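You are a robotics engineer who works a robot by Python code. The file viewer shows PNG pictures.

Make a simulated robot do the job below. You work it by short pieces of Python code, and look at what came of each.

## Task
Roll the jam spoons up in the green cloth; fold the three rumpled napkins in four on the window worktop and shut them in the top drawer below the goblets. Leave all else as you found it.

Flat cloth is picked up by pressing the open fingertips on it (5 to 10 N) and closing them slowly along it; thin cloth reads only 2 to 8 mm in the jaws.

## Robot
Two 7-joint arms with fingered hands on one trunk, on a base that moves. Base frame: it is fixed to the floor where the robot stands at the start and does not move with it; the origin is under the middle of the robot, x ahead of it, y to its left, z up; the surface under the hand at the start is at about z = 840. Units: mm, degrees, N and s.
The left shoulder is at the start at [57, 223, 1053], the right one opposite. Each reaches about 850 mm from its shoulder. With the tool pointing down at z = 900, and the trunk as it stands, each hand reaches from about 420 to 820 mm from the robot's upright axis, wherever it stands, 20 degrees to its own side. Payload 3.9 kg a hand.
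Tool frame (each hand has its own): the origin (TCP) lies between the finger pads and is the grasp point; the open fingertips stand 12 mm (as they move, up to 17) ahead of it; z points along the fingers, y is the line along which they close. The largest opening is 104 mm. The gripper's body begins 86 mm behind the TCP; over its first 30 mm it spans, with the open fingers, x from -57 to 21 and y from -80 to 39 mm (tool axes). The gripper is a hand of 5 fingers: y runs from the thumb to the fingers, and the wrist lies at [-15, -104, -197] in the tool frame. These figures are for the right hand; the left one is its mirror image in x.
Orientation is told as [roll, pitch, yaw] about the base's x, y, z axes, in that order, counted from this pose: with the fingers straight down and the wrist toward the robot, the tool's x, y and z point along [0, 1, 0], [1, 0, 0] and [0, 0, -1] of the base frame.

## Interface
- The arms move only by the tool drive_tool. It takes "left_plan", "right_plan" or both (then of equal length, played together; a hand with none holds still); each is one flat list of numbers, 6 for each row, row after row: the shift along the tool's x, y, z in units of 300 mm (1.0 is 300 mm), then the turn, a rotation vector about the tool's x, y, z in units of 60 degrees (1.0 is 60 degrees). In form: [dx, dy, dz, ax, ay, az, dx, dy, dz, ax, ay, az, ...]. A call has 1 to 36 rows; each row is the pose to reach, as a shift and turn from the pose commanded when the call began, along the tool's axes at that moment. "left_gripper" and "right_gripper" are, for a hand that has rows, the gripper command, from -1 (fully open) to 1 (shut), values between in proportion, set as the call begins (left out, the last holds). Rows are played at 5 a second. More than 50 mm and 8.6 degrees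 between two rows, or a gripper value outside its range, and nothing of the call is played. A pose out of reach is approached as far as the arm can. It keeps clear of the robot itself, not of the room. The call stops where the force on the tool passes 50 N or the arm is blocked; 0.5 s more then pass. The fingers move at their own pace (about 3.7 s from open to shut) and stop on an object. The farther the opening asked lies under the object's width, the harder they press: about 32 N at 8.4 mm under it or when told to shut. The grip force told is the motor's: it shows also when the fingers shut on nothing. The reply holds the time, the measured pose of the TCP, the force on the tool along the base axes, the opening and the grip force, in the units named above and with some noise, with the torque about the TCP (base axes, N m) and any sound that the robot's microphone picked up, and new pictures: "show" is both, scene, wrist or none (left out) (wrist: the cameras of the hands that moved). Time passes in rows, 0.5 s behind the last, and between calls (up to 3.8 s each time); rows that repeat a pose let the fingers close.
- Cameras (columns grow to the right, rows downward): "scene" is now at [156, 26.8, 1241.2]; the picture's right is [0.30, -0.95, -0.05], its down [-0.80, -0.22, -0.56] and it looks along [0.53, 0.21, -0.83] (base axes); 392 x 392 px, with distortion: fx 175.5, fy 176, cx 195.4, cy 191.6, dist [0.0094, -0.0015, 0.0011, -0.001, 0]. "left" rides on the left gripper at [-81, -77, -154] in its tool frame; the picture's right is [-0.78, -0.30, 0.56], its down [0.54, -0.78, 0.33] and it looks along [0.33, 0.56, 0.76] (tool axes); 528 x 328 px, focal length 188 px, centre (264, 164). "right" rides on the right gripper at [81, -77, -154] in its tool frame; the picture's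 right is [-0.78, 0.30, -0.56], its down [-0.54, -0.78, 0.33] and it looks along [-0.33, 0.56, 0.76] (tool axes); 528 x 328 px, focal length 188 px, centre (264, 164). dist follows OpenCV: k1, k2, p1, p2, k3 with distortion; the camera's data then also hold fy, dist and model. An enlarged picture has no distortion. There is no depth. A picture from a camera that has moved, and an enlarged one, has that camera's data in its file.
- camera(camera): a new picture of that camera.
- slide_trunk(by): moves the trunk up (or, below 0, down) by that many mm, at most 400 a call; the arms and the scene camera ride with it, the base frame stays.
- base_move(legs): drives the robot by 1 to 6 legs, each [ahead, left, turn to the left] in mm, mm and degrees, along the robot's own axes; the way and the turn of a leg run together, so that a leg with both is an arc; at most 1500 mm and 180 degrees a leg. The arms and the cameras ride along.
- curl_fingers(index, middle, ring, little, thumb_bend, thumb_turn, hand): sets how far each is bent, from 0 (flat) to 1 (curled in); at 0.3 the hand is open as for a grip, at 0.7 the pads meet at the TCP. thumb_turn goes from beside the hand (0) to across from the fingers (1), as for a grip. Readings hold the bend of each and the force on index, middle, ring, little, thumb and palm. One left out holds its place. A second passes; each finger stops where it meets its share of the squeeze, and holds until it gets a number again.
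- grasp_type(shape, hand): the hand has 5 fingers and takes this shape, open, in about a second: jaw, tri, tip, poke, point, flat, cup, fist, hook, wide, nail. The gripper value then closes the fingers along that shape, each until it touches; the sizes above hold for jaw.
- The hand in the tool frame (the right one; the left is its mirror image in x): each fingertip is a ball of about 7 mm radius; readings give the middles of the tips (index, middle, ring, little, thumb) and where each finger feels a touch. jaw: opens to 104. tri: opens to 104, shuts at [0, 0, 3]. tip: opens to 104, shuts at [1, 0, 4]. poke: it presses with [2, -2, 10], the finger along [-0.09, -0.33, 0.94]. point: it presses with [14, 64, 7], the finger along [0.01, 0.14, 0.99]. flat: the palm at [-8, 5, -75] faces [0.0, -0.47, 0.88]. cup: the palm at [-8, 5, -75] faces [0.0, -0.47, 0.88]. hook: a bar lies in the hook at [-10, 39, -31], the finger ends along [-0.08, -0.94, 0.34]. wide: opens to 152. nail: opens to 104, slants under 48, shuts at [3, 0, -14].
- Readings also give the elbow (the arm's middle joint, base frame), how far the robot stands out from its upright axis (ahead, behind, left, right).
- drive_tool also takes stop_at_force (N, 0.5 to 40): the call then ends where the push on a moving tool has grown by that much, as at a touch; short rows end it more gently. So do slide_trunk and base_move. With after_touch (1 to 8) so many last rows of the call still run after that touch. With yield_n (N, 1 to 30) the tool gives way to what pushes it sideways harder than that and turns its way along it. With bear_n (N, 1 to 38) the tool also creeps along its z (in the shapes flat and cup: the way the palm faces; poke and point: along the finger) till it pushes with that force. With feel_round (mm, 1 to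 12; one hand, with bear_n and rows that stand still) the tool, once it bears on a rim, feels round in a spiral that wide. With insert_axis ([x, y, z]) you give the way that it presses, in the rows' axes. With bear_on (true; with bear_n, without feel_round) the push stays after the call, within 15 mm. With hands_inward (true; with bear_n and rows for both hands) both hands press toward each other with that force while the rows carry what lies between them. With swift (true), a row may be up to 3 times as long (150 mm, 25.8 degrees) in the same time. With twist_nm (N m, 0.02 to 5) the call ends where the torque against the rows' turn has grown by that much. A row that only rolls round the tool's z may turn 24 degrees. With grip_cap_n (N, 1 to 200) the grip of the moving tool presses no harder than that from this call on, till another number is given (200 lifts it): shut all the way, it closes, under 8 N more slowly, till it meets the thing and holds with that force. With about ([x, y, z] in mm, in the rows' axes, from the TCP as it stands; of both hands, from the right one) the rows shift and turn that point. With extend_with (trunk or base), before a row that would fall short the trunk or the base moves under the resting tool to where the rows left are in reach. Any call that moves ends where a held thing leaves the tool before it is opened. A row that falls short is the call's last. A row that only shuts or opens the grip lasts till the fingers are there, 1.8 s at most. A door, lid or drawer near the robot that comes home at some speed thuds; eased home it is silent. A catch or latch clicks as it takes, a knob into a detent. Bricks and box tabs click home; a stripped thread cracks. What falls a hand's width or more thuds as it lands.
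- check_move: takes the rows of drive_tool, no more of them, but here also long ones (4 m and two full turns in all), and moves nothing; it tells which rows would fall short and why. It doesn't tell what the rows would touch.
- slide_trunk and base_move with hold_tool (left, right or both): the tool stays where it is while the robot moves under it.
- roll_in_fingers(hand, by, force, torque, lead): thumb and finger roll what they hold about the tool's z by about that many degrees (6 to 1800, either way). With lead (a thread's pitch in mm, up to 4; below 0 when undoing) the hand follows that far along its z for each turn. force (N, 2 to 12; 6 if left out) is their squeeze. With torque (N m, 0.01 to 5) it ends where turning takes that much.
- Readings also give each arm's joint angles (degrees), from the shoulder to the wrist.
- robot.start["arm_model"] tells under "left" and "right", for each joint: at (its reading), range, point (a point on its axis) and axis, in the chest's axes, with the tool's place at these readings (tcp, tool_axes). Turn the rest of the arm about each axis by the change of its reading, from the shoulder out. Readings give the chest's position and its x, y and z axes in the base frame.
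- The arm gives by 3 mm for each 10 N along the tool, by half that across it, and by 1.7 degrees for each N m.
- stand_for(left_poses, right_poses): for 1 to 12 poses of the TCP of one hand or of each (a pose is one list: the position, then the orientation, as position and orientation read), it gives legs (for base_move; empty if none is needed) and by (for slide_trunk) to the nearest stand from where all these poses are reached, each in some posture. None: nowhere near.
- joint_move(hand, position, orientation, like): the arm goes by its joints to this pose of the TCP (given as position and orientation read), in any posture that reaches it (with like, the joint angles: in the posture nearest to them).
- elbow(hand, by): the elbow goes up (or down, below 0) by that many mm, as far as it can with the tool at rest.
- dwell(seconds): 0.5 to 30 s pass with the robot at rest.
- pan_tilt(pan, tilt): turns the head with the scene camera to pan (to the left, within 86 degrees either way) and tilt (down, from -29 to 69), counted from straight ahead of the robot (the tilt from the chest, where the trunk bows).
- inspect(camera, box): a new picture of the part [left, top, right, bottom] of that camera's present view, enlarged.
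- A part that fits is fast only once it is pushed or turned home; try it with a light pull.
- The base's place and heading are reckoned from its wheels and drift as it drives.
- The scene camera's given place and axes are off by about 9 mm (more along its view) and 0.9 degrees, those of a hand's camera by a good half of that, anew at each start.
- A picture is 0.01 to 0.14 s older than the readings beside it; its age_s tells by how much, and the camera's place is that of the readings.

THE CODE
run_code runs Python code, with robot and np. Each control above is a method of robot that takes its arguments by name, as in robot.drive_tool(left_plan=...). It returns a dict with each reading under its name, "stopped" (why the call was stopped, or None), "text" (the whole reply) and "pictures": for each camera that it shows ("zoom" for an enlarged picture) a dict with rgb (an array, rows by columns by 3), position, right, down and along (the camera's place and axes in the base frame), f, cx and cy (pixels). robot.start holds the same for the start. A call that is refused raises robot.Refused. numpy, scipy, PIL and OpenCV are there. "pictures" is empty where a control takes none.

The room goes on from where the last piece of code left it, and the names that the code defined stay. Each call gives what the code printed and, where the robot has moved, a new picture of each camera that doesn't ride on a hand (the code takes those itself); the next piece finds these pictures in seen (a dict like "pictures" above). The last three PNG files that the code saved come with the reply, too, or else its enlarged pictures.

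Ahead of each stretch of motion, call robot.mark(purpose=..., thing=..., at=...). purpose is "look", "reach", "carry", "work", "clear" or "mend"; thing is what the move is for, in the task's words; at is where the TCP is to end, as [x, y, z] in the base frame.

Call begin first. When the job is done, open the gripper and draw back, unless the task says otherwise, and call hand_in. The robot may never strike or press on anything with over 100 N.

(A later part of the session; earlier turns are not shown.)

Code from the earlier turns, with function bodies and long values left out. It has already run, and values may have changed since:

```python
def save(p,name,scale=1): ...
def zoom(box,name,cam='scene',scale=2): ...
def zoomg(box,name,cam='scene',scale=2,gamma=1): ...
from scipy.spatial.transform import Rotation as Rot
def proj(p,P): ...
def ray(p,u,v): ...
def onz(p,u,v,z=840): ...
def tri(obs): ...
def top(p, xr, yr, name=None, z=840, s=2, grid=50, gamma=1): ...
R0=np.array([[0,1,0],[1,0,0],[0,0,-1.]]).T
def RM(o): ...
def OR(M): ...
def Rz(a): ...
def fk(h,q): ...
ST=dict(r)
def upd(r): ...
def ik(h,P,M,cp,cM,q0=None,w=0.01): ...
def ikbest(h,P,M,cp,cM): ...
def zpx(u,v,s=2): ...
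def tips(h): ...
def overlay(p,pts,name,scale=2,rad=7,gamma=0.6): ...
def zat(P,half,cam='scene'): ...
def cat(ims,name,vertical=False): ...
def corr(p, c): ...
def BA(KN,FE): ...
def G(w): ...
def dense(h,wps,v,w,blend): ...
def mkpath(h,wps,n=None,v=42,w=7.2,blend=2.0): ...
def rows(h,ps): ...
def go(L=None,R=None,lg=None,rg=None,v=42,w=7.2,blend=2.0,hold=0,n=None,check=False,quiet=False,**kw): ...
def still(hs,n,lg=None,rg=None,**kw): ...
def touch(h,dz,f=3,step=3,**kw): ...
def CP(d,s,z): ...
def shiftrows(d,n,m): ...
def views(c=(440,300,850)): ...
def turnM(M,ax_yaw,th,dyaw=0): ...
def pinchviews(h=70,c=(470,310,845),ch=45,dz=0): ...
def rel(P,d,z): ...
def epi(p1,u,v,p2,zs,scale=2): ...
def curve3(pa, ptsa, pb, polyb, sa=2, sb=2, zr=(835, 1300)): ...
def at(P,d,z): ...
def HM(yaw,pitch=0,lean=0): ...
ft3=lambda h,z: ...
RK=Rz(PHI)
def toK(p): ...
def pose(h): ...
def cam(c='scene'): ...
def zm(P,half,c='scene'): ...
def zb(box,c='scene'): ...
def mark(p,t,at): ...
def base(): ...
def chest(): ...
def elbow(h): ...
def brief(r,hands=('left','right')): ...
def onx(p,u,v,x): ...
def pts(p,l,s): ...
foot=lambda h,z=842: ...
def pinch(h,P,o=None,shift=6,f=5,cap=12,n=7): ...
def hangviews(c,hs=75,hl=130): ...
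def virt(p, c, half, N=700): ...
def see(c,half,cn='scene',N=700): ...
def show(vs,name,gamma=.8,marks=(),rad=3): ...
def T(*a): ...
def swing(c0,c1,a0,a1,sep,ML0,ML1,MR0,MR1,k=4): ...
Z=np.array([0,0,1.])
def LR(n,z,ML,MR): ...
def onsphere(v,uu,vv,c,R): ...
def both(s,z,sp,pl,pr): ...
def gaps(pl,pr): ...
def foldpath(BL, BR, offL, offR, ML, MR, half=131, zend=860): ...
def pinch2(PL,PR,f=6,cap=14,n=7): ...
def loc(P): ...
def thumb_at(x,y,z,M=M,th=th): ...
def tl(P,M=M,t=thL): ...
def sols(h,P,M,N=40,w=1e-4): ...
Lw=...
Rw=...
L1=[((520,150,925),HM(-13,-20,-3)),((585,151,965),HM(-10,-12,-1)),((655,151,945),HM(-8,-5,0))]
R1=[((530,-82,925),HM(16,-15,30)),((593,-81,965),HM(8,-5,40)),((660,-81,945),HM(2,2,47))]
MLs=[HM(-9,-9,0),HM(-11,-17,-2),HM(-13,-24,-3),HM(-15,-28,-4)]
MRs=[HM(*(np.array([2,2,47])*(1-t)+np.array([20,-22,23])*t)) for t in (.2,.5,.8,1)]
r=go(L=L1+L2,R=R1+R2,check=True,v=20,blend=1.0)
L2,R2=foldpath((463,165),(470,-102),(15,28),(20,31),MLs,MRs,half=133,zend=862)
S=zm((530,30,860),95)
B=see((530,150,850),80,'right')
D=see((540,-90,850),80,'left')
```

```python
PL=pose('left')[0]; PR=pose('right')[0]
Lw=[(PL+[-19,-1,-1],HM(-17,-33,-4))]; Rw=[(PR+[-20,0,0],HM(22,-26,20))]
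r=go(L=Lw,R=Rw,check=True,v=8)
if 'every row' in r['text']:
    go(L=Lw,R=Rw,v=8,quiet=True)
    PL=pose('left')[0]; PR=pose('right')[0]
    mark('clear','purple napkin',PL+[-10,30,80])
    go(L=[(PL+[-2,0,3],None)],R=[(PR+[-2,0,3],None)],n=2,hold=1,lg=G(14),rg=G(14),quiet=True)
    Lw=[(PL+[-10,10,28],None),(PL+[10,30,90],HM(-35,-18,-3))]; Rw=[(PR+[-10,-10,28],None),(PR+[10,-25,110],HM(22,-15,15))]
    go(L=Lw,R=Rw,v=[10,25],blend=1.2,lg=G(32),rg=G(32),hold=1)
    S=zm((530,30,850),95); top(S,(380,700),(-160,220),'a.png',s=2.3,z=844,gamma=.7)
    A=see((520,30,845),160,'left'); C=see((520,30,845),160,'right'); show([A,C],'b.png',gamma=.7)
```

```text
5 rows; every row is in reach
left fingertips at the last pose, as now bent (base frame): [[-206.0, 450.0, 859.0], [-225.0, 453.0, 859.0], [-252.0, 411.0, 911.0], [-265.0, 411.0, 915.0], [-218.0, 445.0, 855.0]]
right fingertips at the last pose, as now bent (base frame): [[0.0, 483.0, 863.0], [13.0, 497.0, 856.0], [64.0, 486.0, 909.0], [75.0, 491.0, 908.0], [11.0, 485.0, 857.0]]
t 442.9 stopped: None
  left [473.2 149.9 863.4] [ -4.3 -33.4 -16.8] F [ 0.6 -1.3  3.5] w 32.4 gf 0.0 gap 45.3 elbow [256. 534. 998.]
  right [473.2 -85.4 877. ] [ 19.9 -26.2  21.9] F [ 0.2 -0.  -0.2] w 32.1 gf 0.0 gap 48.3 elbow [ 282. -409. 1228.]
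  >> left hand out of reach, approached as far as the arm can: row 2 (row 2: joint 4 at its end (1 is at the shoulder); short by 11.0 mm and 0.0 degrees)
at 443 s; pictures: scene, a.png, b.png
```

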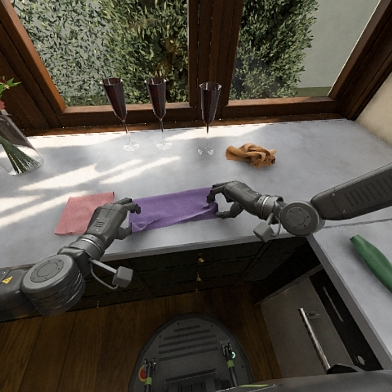

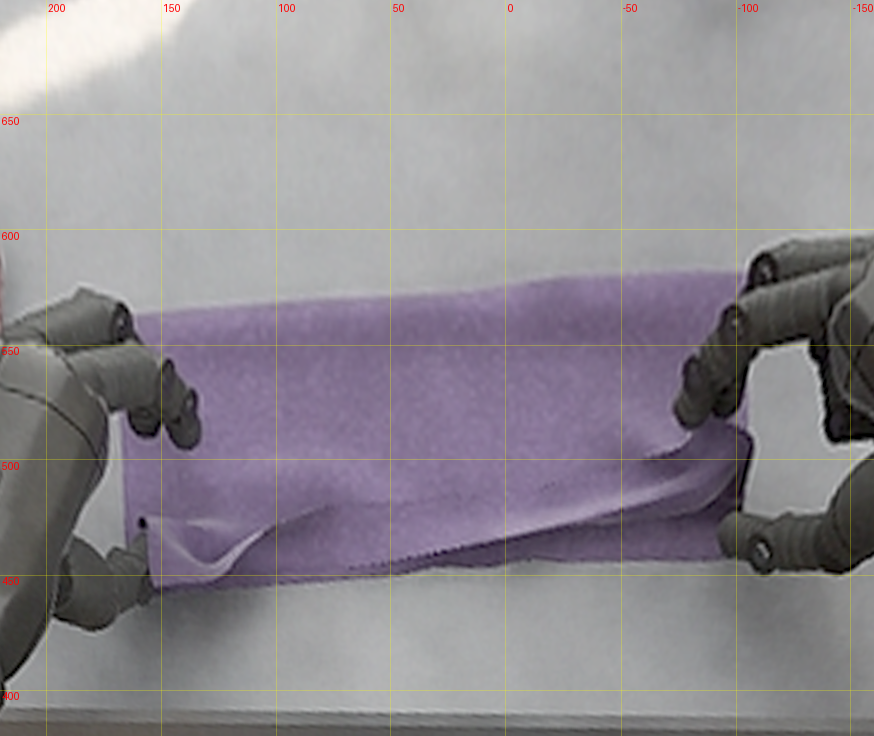

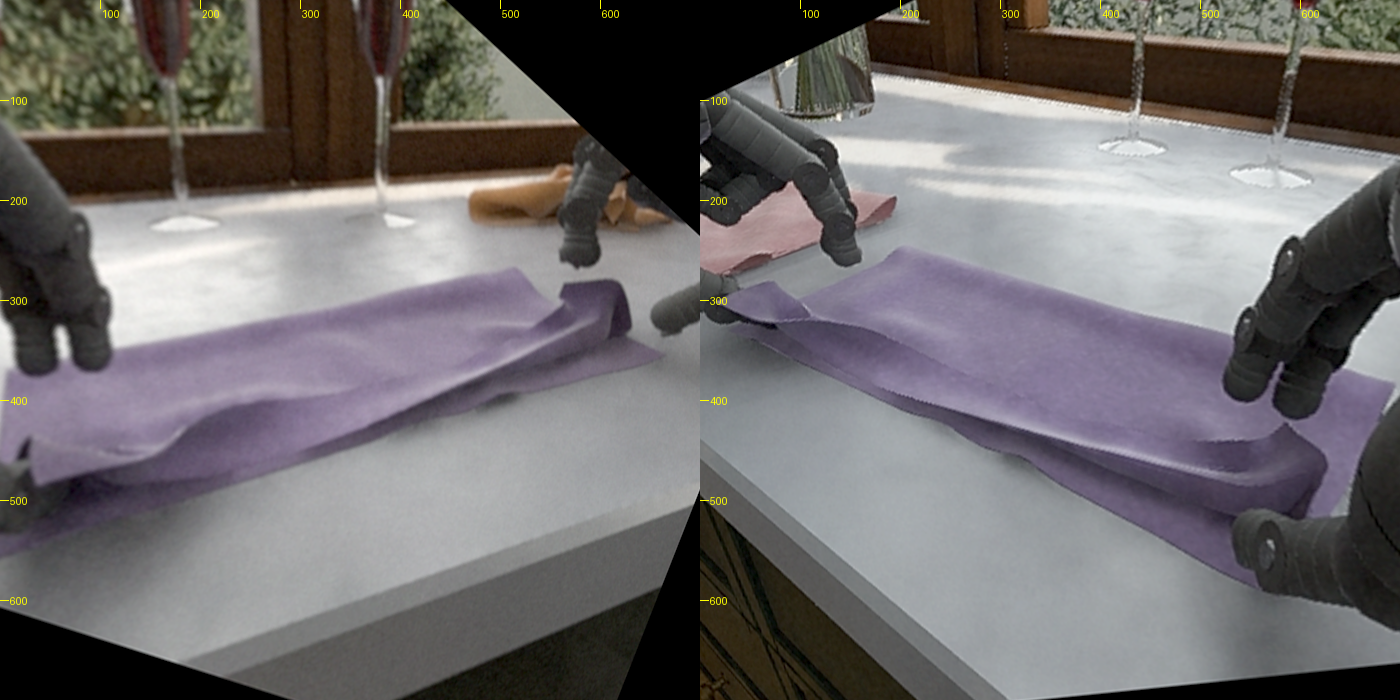

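```python
c=(490,-85,858); A=see(c,55); B=see(c,55,'left'); C=see(c,55,'right'); show([A,B],'a.png',gamma=.65); show([C],'b.png',gamma=.65)
c2=(465,135,855); D=see(c2,50); E=see(c2,50,'left'); show([D,E],'c.png',gamma=.65)
print(tips('right')[[0,1,4]].round(),tips('left')[[0,1,4]].round())
```

```text
[[489. -68. 887.]
 [496. -84. 882.]
 [454. -92. 864.]] [[490. 135. 873.]
 [497. 152. 872.]
 [457. 156. 850.]]
at 443 s; pictures: a.png, b.png, c.png
```

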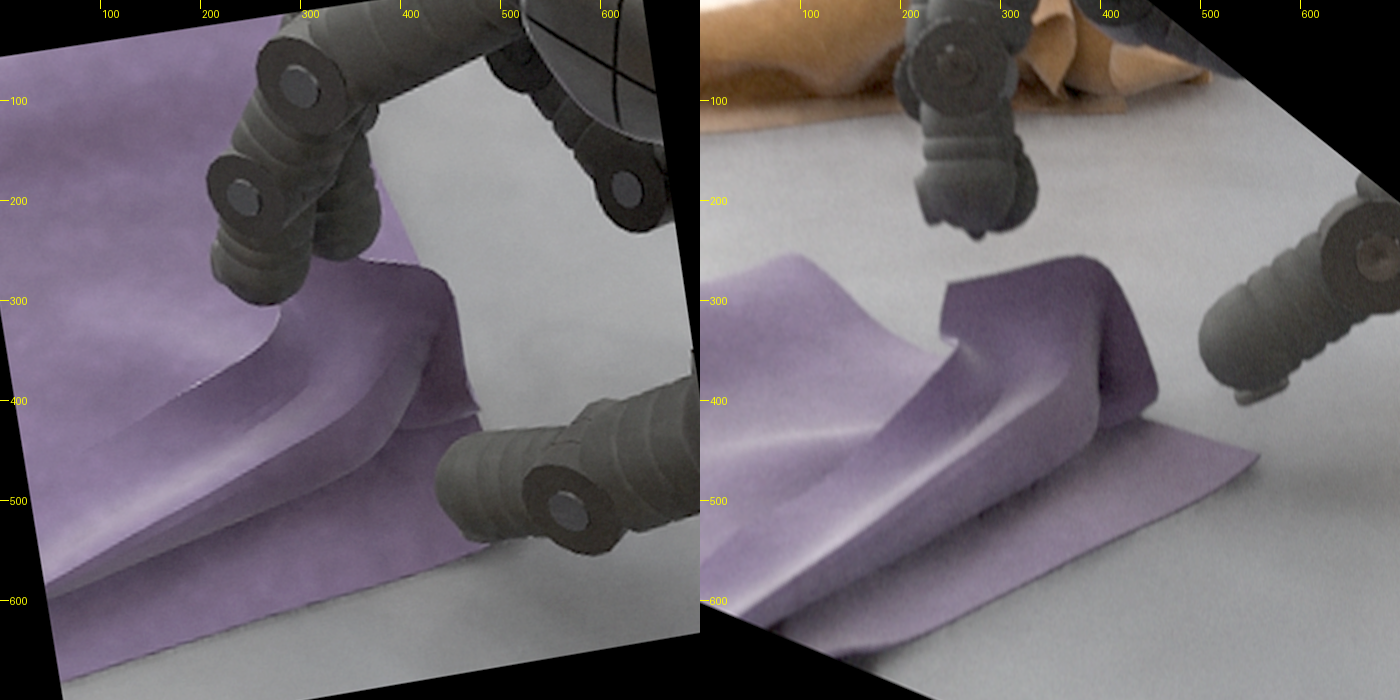

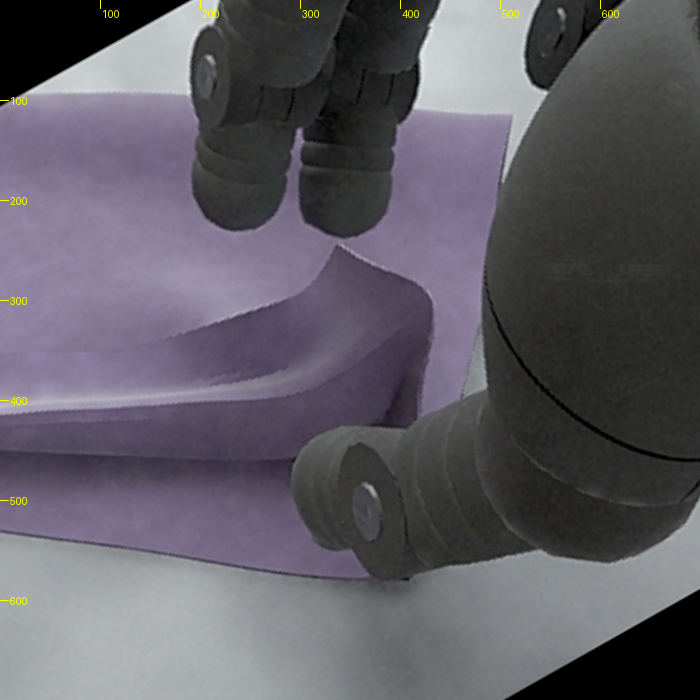

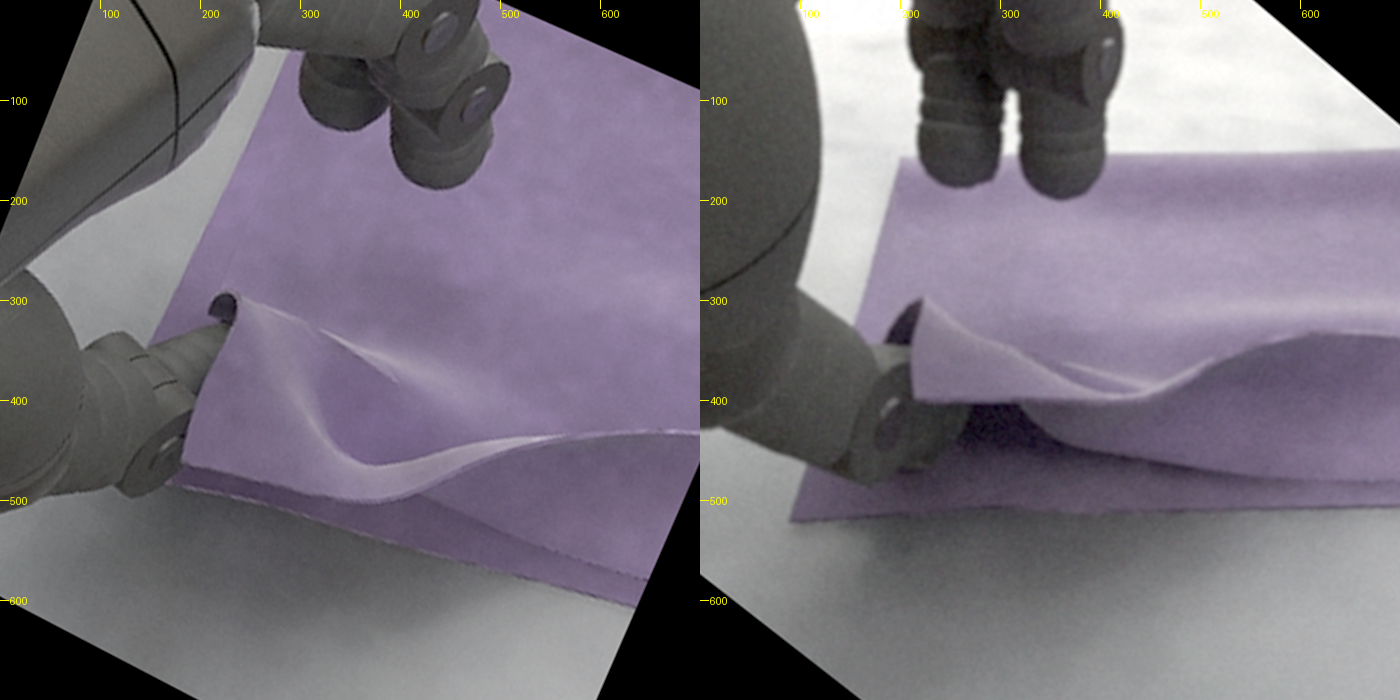

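```python
mark('mend','purple napkin',pose('right')[0]+70*Z)
r=robot.slide_trunk(by=70,hold_tool='left'); brief(r); print(chest()[0],ST['right_joint angles'])
cp,cM=chest(); q0=np.array(ST['right_joint angles'])
Pt=np.array([480,-88,945.]); Mt=HM(20,-18,10)
cands=[]
for q,el in sols('right',Pt,Mt,70):
    if q[1]<85:
        pp=np.array([cM@fk('right',q0+(q-q0)*t)[0]+cp for t in np.linspace(0,1,21)])
        cands.append((np.linalg.norm(pp-Pt,axis=1).max().round(),q.round(),el.round(),pp.min(0).round(),pp.max(0).round()))
for b in sorted(cands,key=lambda t:t[0])[:12]: print(b)
```

```text
t 444.9 stopped: None
  left [472.8 150.  865.4] [ -4.2 -33.5 -16.8] F [-0.2 -1.   5.5] w 32.1 gf 0.1 gap 47.3 elbow [ 237.  523. 1047.]
  right [474.  -85.7 946.6] [ 19.6 -26.5  22. ] F [ 0.1  0.1 -0.1] w 32.1 gf 0.0 gap 48.3 elbow [ 279. -386. 1312.]
[  30.5   40.2 1162.7] [-47.7, 141.5, 13.8, 131.8, 138.4, 40.8, -11.6]
(np.float64(107.0), array([ 18.,   4.,  -2., 133.,  27., -94.,  -0.]), array([ 170., -208.,  851.]), array([ 424., -181.,  920.]), array([480., -86., 979.]))
(np.float64(107.0), array([ 18.,  14.,  -7., 133.,  31., -88.,   9.]), array([ 171., -263.,  860.]), array([ 418., -176.,  918.]), array([480., -86., 976.]))
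(np.float64(108.0), array([ 19.,  19., -10., 133.,  32., -86.,  14.]), array([ 173., -289.,  869.]), array([ 416., -175.,  917.]), array([480., -86., 974.]))
(np.float64(109.0), array([ 21.,  28., -16., 133.,  35., -80.,  22.]), array([ 177., -333.,  891.]), array([ 413., -174.,  916.]), array([480., -86., 973.]))
(np.float64(109.0), array([ 22.,  28., -16., 133.,  35., -80.,  22.]), array([ 177., -335.,  892.]), array([ 412., -174.,  916.]), array([480., -86., 973.]))
(np.float64(110.0), array([ 18.,  -7.,   4., 133.,  22., -98., -11.]), array([ 171., -149.,  852.]), array([ 432., -190.,  924.]), array([483., -86., 985.]))
(np.float64(112.0), array([ 26.,  38., -24., 133.,  37., -73.,  32.]), array([ 185., -382.,  928.]), array([ 410., -176.,  916.]), array([480., -86., 972.]))
(np.float64(113.0), array([ 28.,  41., -27., 133.,  37., -71.,  34.]), array([ 187., -393.,  939.]), array([ 410., -177.,  916.]), array([480., -86., 972.]))
(np.float64(114.0), array([  18.,  -12.,    7.,  133.,   19., -101.,  -17.]), array([ 173., -116.,  858.]), array([ 438., -198.,  927.]), array([488., -86., 990.]))
(np.float64(114.0), array([ 29.,  43., -29., 133.,  37., -70.,  36.]), array([ 189., -401.,  948.]), array([ 409., -178.,  916.]), array([480., -86., 972.]))
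(np.float64(116.0), array([ 31.,  46., -32., 133.,  37., -68.,  39.]), array([ 192., -412.,  962.]), array([ 409., -180.,  916.]), array([480., -86., 973.]))
(np.float64(117.0), array([ 33.,  48., -35., 133.,  37., -66.,  41.]), array([ 194., -419.,  972.]), array([ 409., -182.,  917.]), array([480., -86., 973.]))
at 445 s; pictures: scene
```

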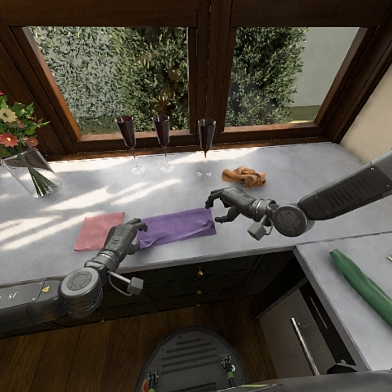

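```python
def jm(h,P,M,like=None):
    Pb=RK@np.array(P,float); Mb=RK@M
    o=Rot.from_matrix(Mb@R0.T).as_euler('xyz',degrees=True)
    kw={} if like is None else {'like':[float(x) for x in like]}
    r=robot.joint_move(hand=h,position=Pb.tolist(),orientation=o.tolist(),**kw); brief(r,[h]); print(r[h+'_joint angles']); return r
# verify the orientation convention on the present pose first
P,M=pose('right'); print(Rot.from_matrix(RK@M@R0.T).as_euler('xyz',degrees=True),ST['right_orientation'],RK@P,ST['right_position'])
ok=np.abs(Rot.from_matrix(RK@M@R0.T).as_euler('xyz',degrees=True)-ST['right_orientation']).max()<1.5
if ok:
    mark('mend','purple napkin corner',(480,-88,935))
    jm('right',(480,-88,935),HM(20,-18,10),like=[45,55,-50,133,40,-58,50])
    c=(490,-85,858); A=see(c,55); B=see(c,55,'left'); C=see(c,55,'right'); show([A,B],'a.png',gamma=.65); show([C],'b.png',gamma=.65)
    c2=(465,135,855); D=see(c2,50); E=see(c2,50,'left'); F=see(c2,50,'right'); show([E,F],'c.png',gamma=.65)
```

```text
[ 19.6 -26.5 120.4] [19.6, -26.5, 120.4] [ 15.5 481.4 946.6] [15.5, 481.4, 946.6]
t 449.2 stopped: None
  right [480.1 -88.5 935.1] [  9.8 -18.1  20.2] F [ 0.1 -0.1 -0.2] w 32.1 gf 0.1 gap 48.3 elbow [ 201. -443. 1011.]
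[41.0, 54.6, -47.3, 132.8, 35.0, -59.4, 49.9]
at 449 s; pictures: scene, a.png, b.png, c.png
```

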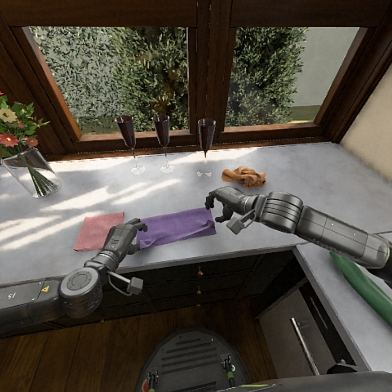

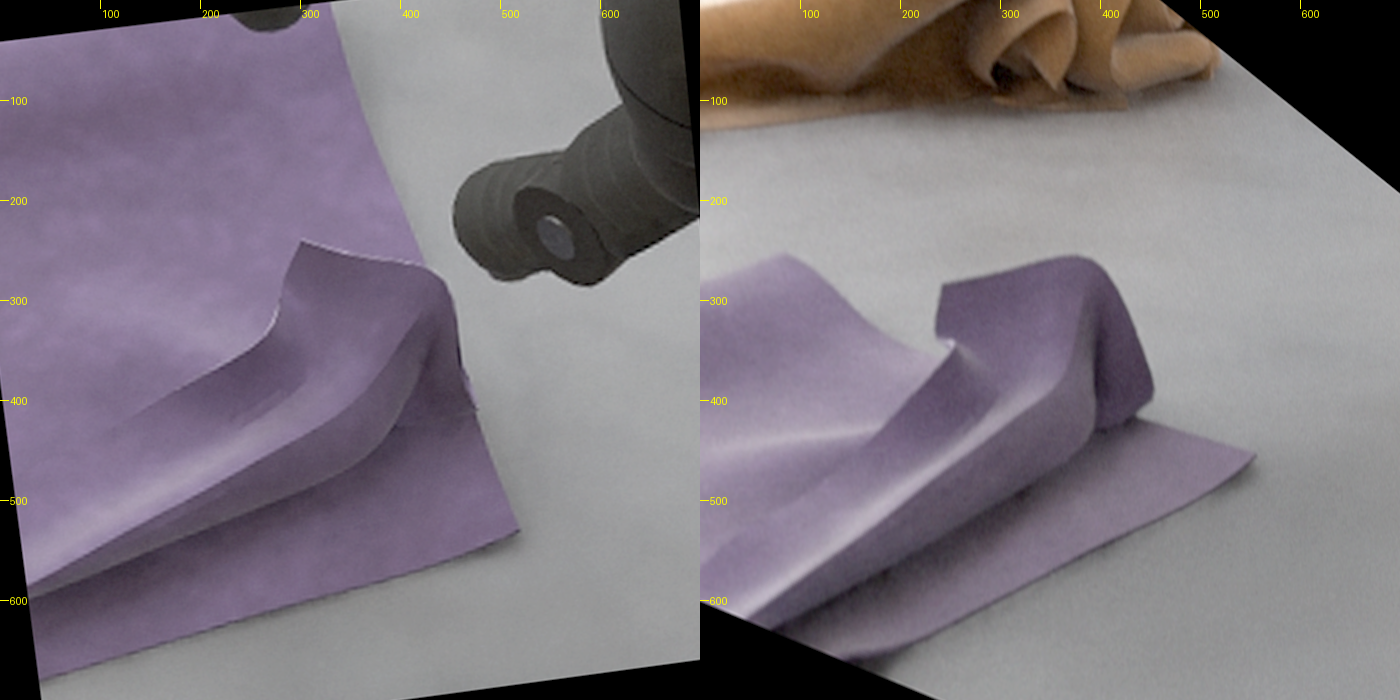

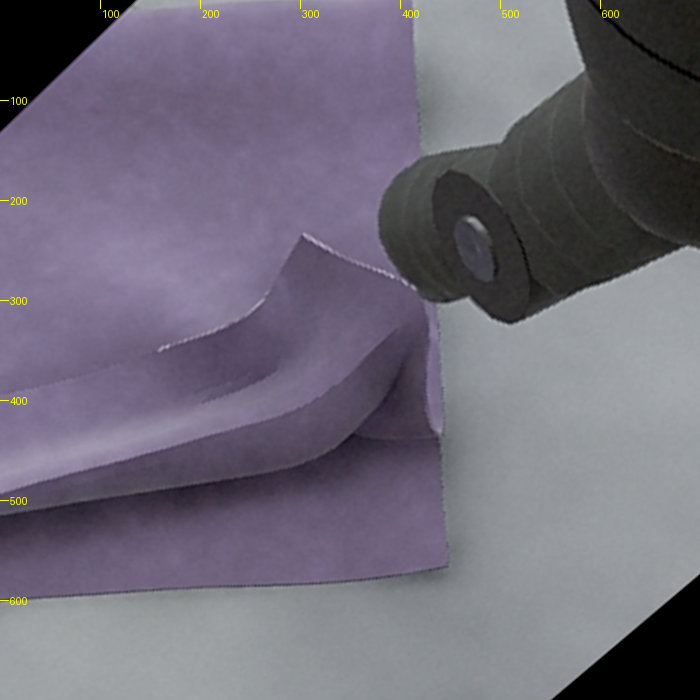

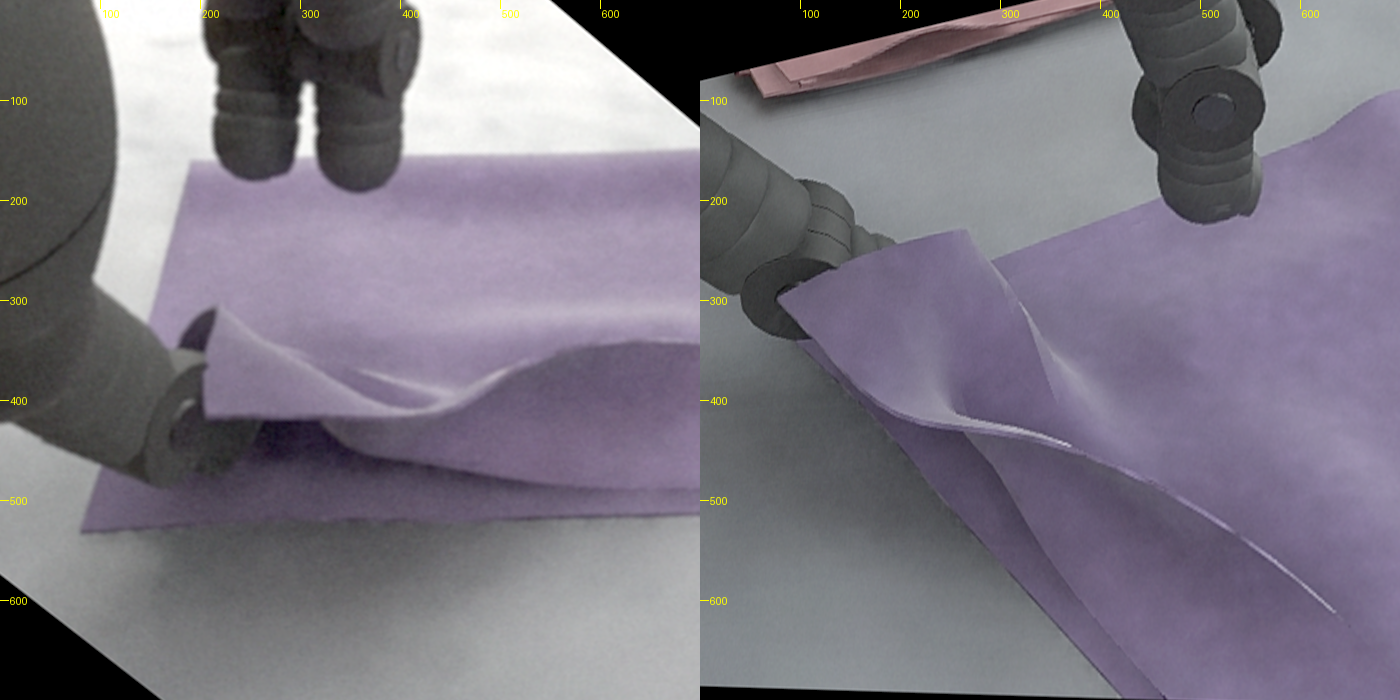

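```python
print('R tip',T((A,302,240),(B,243,284),(C,303,234)),'side',T((A,425,267),(B,375,256),(C,410,286)),'held',T((A,270,325),(B,238,335),(C,265,298)))
print('R front',T((A,390,360),(B,365,365),(C,370,360)),'bottom corner',T((A,520,532),(B,556,456),(C,448,567)))
print('L tip',T((E,206,418),(F,78,298)),'hump',T((E,217,307),(F,265,230)),'held',T((E,420,412),(F,215,420)), 'bottom',T((E,80,532),(F,95,342)))
print(tips('left')[[0,1,4]].round(1))
```

```text
R tip (array([507. , -80. , 866.5]), array([2.4, 1. , 1.7])) side (array([493.4, -96.1, 870.3]), array([2.3, 0.8, 1.8])) held (array([498.7, -72.3, 860.7]), array([2.6, 2.5, 0.4]))
R front (array([489.8, -89.6, 854.3]), array([2. , 0.7, 1.4])) bottom corner (array([ 459.3, -100.7,  843.2]), array([2.6, 1.3, 1.8]))
L tip (array([430.4, 150.2, 866.5]), array([0.7, 0.7])) hump (array([461.2, 153.5, 864.3]), array([0.9, 0.9])) held (array([438.8, 124.7, 861.6]), array([0.3, 0.3])) bottom (array([439.6, 169.6, 840.7]), array([0.2, 0.2]))
[[489.6 135.2 875. ]
 [496.1 152.8 873.9]
 [454.9 154.9 849.6]]
at 449 s; pictures: none, as the robot has not moved
```

```python
ML=HM(-17,-33,-4); MR=HM(5,28,0)
thL=np.array([0.3,-24,2.7]); fR=np.array([0.5,23.5,4.0])
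def at(P,M,t): return np.array(P,float)-M@t
PL=pose('left')[0]
Lw=[(PL+[0,0,4],ML),(PL+[0,0,4],ML),(at((447,149,854),ML,thL),ML),(at((440,143,855),ML,thL),ML)]
Rw=[(at((525,-81,900),HM(10,10,4),fR),HM(10,10,4)),(at((523,-80,862),MR,fR),MR),(at((512,-81,856),MR,fR),MR),(at((497,-82,856),MR,fR),MR)]
Lw=[Lw[0]]+Lw[2:]
r=go(L=Lw,R=Rw,check=True,v={'left':10,'right':[20,14,8,8]},blend=1)
if 'every row' in r['text']:
    mark('mend','purple napkin corners',Rw[-1][0])
    go(L=Lw,R=Rw,v={'left':10,'right':[20,14,8,8]},blend=1,hold=1)
    mk=list(tips('right')[[0,1,4]]); ml=list(tips('left')[[0,1,4]]); print(np.round(mk),np.round(ml))
    c=(490,-85,858); A=see(c,50); B=see(c,50,'left'); C=see(c,50,'right'); show([A,B],'a.png',gamma=.65,marks=mk); show([C],'b.png',gamma=.65,marks=mk)
    c2=(448,140,860); E=see(c2,45,'left'); F=see(c2,45,'right'); show([E,F],'c.png',gamma=.65,marks=ml)
```

```text
12 rows; every row is in reach
left fingertips at the last pose, as now bent (base frame): [[-191.0, 453.0, 878.0], [-208.0, 457.0, 876.0], [-237.0, 404.0, 909.0], [-250.0, 402.0, 913.0], [-206.0, 415.0, 852.0]]
right fingertips at the last pose, as now bent (base frame): [[0.0, 501.0, 856.0], [17.0, 505.0, 857.0], [33.0, 510.0, 922.0], [44.0, 515.0, 929.0], [18.0, 463.0, 879.0]]
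t 452.5 stopped: None
  left [458.7 137.8 867.6] [ -3.8 -32.8 -17.6] F [ 0.1 -0.9  0. ] w 31.3 gf 0.3 gap 47.3 elbow [ 242.  516. 1040.]
  right [478.5 -83.5 870.4] [ 0.2 28.1  4.9] F [ 0.7 -0.8  0.5] w 32.1 gf 0.1 gap 48.3 elbow [ 314. -338. 1009.]
[[497. -73. 856.]
 [497. -90. 858.]
 [456. -85. 879.]] [[476. 122. 877.]
 [483. 140. 876.]
 [441. 143. 852.]]
at 452 s; pictures: scene, a.png, b.png, c.png
```

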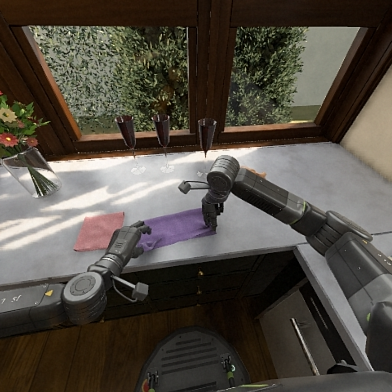

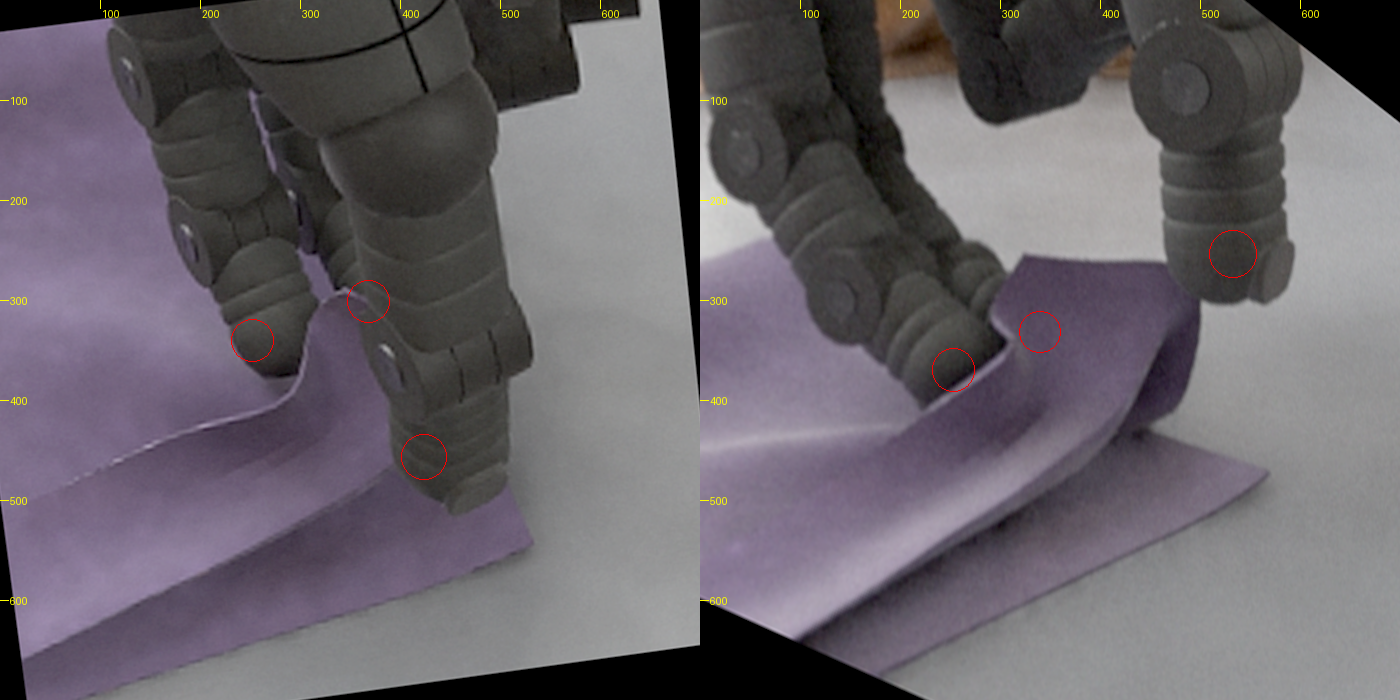

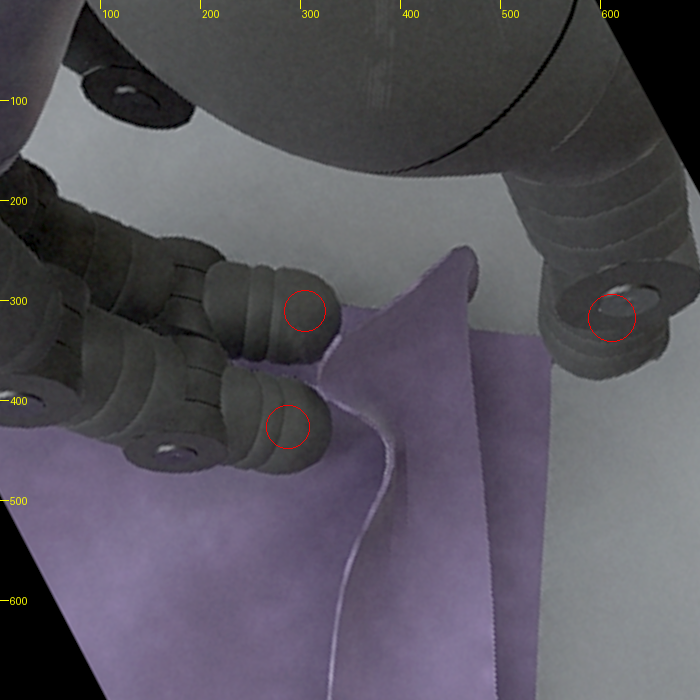

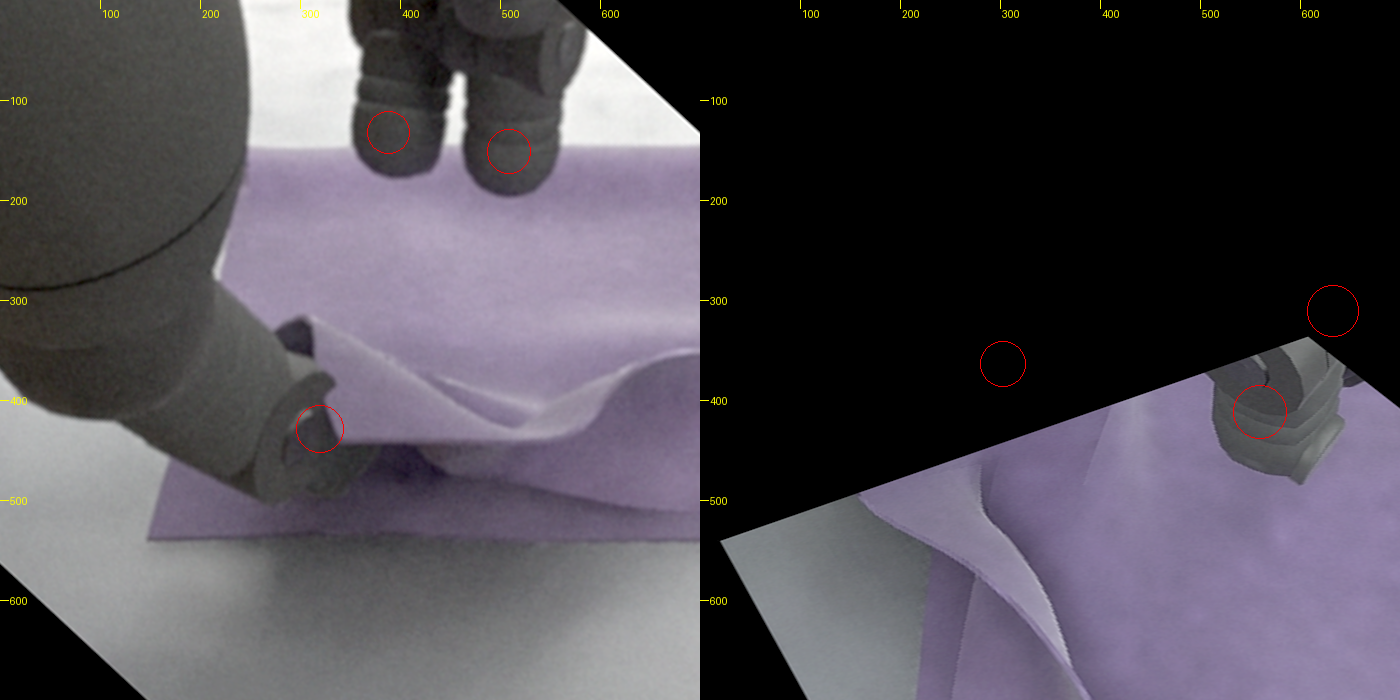

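```python
PL=pose('left')[0]; PR=pose('right')[0]
Lw=[(PL+[-9,-3,-5],None)]; Rw=[(PR+[1,-2,-7],None)]
r=go(L=Lw,R=Rw,check=True,n=4)
if 'every row' in r['text']:
    go(L=Lw,R=Rw,n=4,hold=4,lg=1,rg=1,grip_cap_n=10)
    print(ST['left_fingertips'],ST['right_fingertips'])
    c=(480,-85,858); B=see(c,45,'left'); C=see(c,45,'right'); show([B,C],'a.png',gamma=.65)
    c2=(448,138,860); E=see(c2,45,'left'); F=see(c2,45); show([E,F],'c.png',gamma=.65)
```

```text
4 rows; every row is in reach
left fingertips at the last pose, as now bent (base frame): [[-187.0, 445.0, 873.0], [-204.0, 448.0, 871.0], [-233.0, 395.0, 904.0], [-246.0, 393.0, 908.0], [-202.0, 407.0, 847.0]]
right fingertips at the last pose, as now bent (base frame): [[2.0, 502.0, 849.0], [19.0, 507.0, 850.0], [35.0, 511.0, 915.0], [46.0, 516.0, 922.0], [20.0, 464.0, 872.0]]
t 454.5 stopped: None
  left [449.5 135.2 862.7] [ -3.8 -32.8 -17.6] F [ 0.2 -0.9  0.1] w 0.0 gf 10.2 gap 14.0 elbow [ 240.  514. 1034.]
  right [479.  -85.5 863.6] [ 0.2 28.1  4.9] F [ 0.6 -0.6  0.9] w 0.0 gf 9.4 gap 13.6 elbow [ 312. -340. 1006.]
[[-9.1, 1.5, 4.3], [7.8, 3.8, 4.2], [25.3, -6.9, -58.2], [35.6, -7.9, -65.0], [2.1, -6.9, 4.2]] [[10.0, 1.8, 4.3], [-7.5, 2.6, 4.6], [-25.2, -7.7, -54.7], [-37.4, -8.4, -62.4], [0.0, -7.4, 4.4]]
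at 455 s; pictures: scene, a.png, c.png
```

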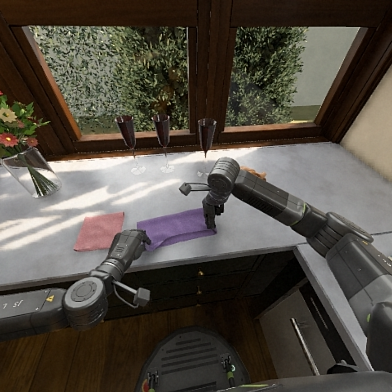

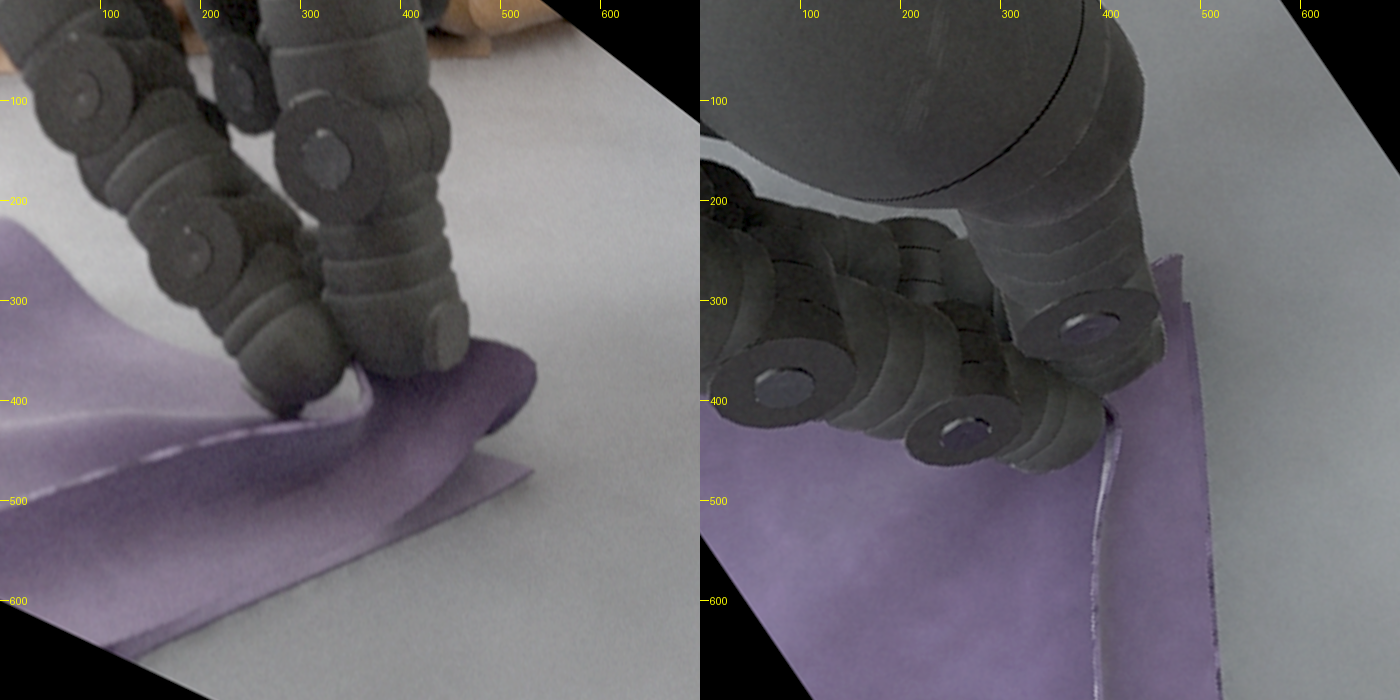

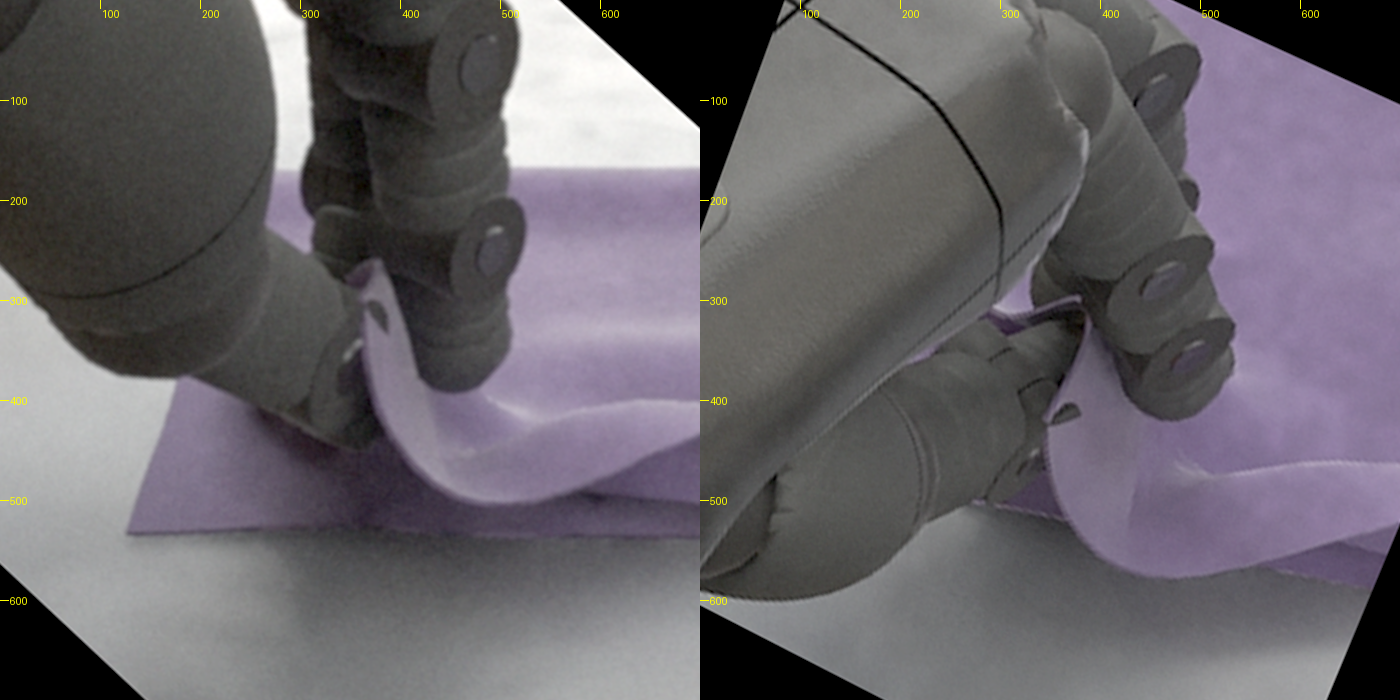

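```python
Lw=[((480,143,925),HM(-15,-25,-3)),((570,147,975),HM(-12,-14,-1)),((668,148,942),HM(-10,-8,0))]
Rw=[((500,-86,925),HM(5,15,12)),((580,-86,975),HM(4,3,28)),((668,-86,942),HM(3,-5,38))]
r=go(L=Lw,R=Rw,check=True,v=22,blend=1.2)
if 'every row' in r['text']:
    mark('mend','purple napkin',Lw[-1][0])
    go(L=Lw,R=Rw,v=22,blend=1.2,hold=1)
    S=zm((550,35,870),95); top(S,(400,780),(-160,220),'a.png',s=2.1,z=842,gamma=.7)
    A=see((590,35,880),170); C=see((570,35,880),170,'right'); show([A,C],'b.png',gamma=.7)
```

```text
14 rows; every row is in reach
left fingertips at the last pose, as now bent (base frame): [[-235.0, 641.0, 939.0], [-252.0, 644.0, 939.0], [-270.0, 627.0, 1006.0], [-282.0, 625.0, 1012.0], [-247.0, 633.0, 938.0]]
right fingertips at the last pose, as now bent (base frame): [[-23.0, 674.0, 945.0], [-8.0, 675.0, 934.0], [48.0, 678.0, 978.0], [60.0, 679.0, 974.0], [-14.0, 672.0, 941.0]]
t 460.8 stopped: None
  left [667.9 147.6 942.5] [-0.2 -8.  -9.8] F [-0.6 -0.6  0.3] w 0.0 gf 9.9 gap 14.5 elbow [ 355.  427. 1131.]
  right [668.5 -86.7 941.2] [38.2 -5.1  3.1] F [0.1 0.1 0. ] w 0.0 gf 2.9 gap 11.4 elbow [ 294. -346.  987.]
at 461 s; pictures: scene, a.png, b.png
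```

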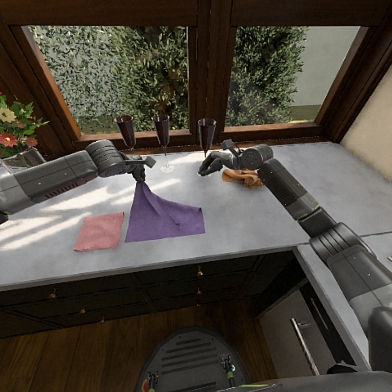

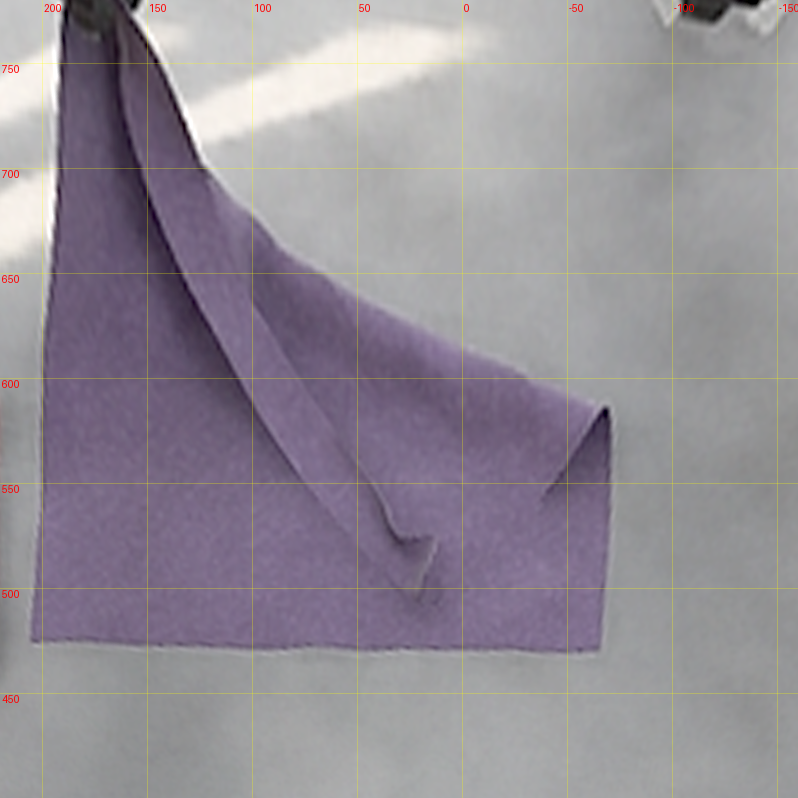

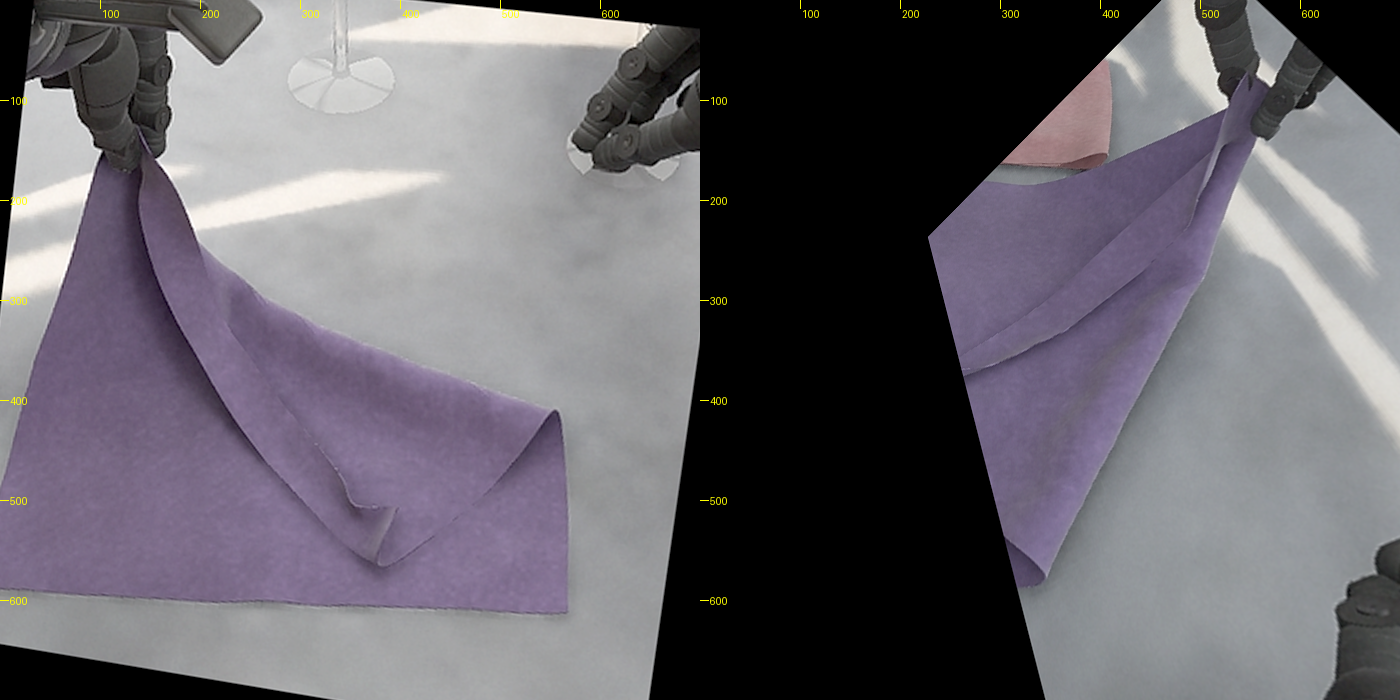

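```python
mark('mend','purple napkin corner',(520,5,910))
go(R=[((522,0,912),HM(-10,10,0))],v=30,rg=G(28),hold=1)
c=(515,18,852); A=see(c,50); B=see(c,50,'right'); C=see(c,50,'left'); show([A,B],'a.png',gamma=.6); show([C],'b.png',gamma=.6)
print(A['position'],B['position'],C['position'])
```

```text
t 463.0 stopped: None
  right [522.2   1.1 912.4] [ -0.3   9.9 -10.3] F [ 0.5 -0.3  0.5] w 26.5 gf 0.1 gap 44.0 elbow [ 348. -263. 1011.]
[ 151.6   22.8 1374.7] [ 489.5   91.2 1074.4] [ 551.4   83.3 1082.8]
at 463 s; pictures: scene, a.png, b.png
```

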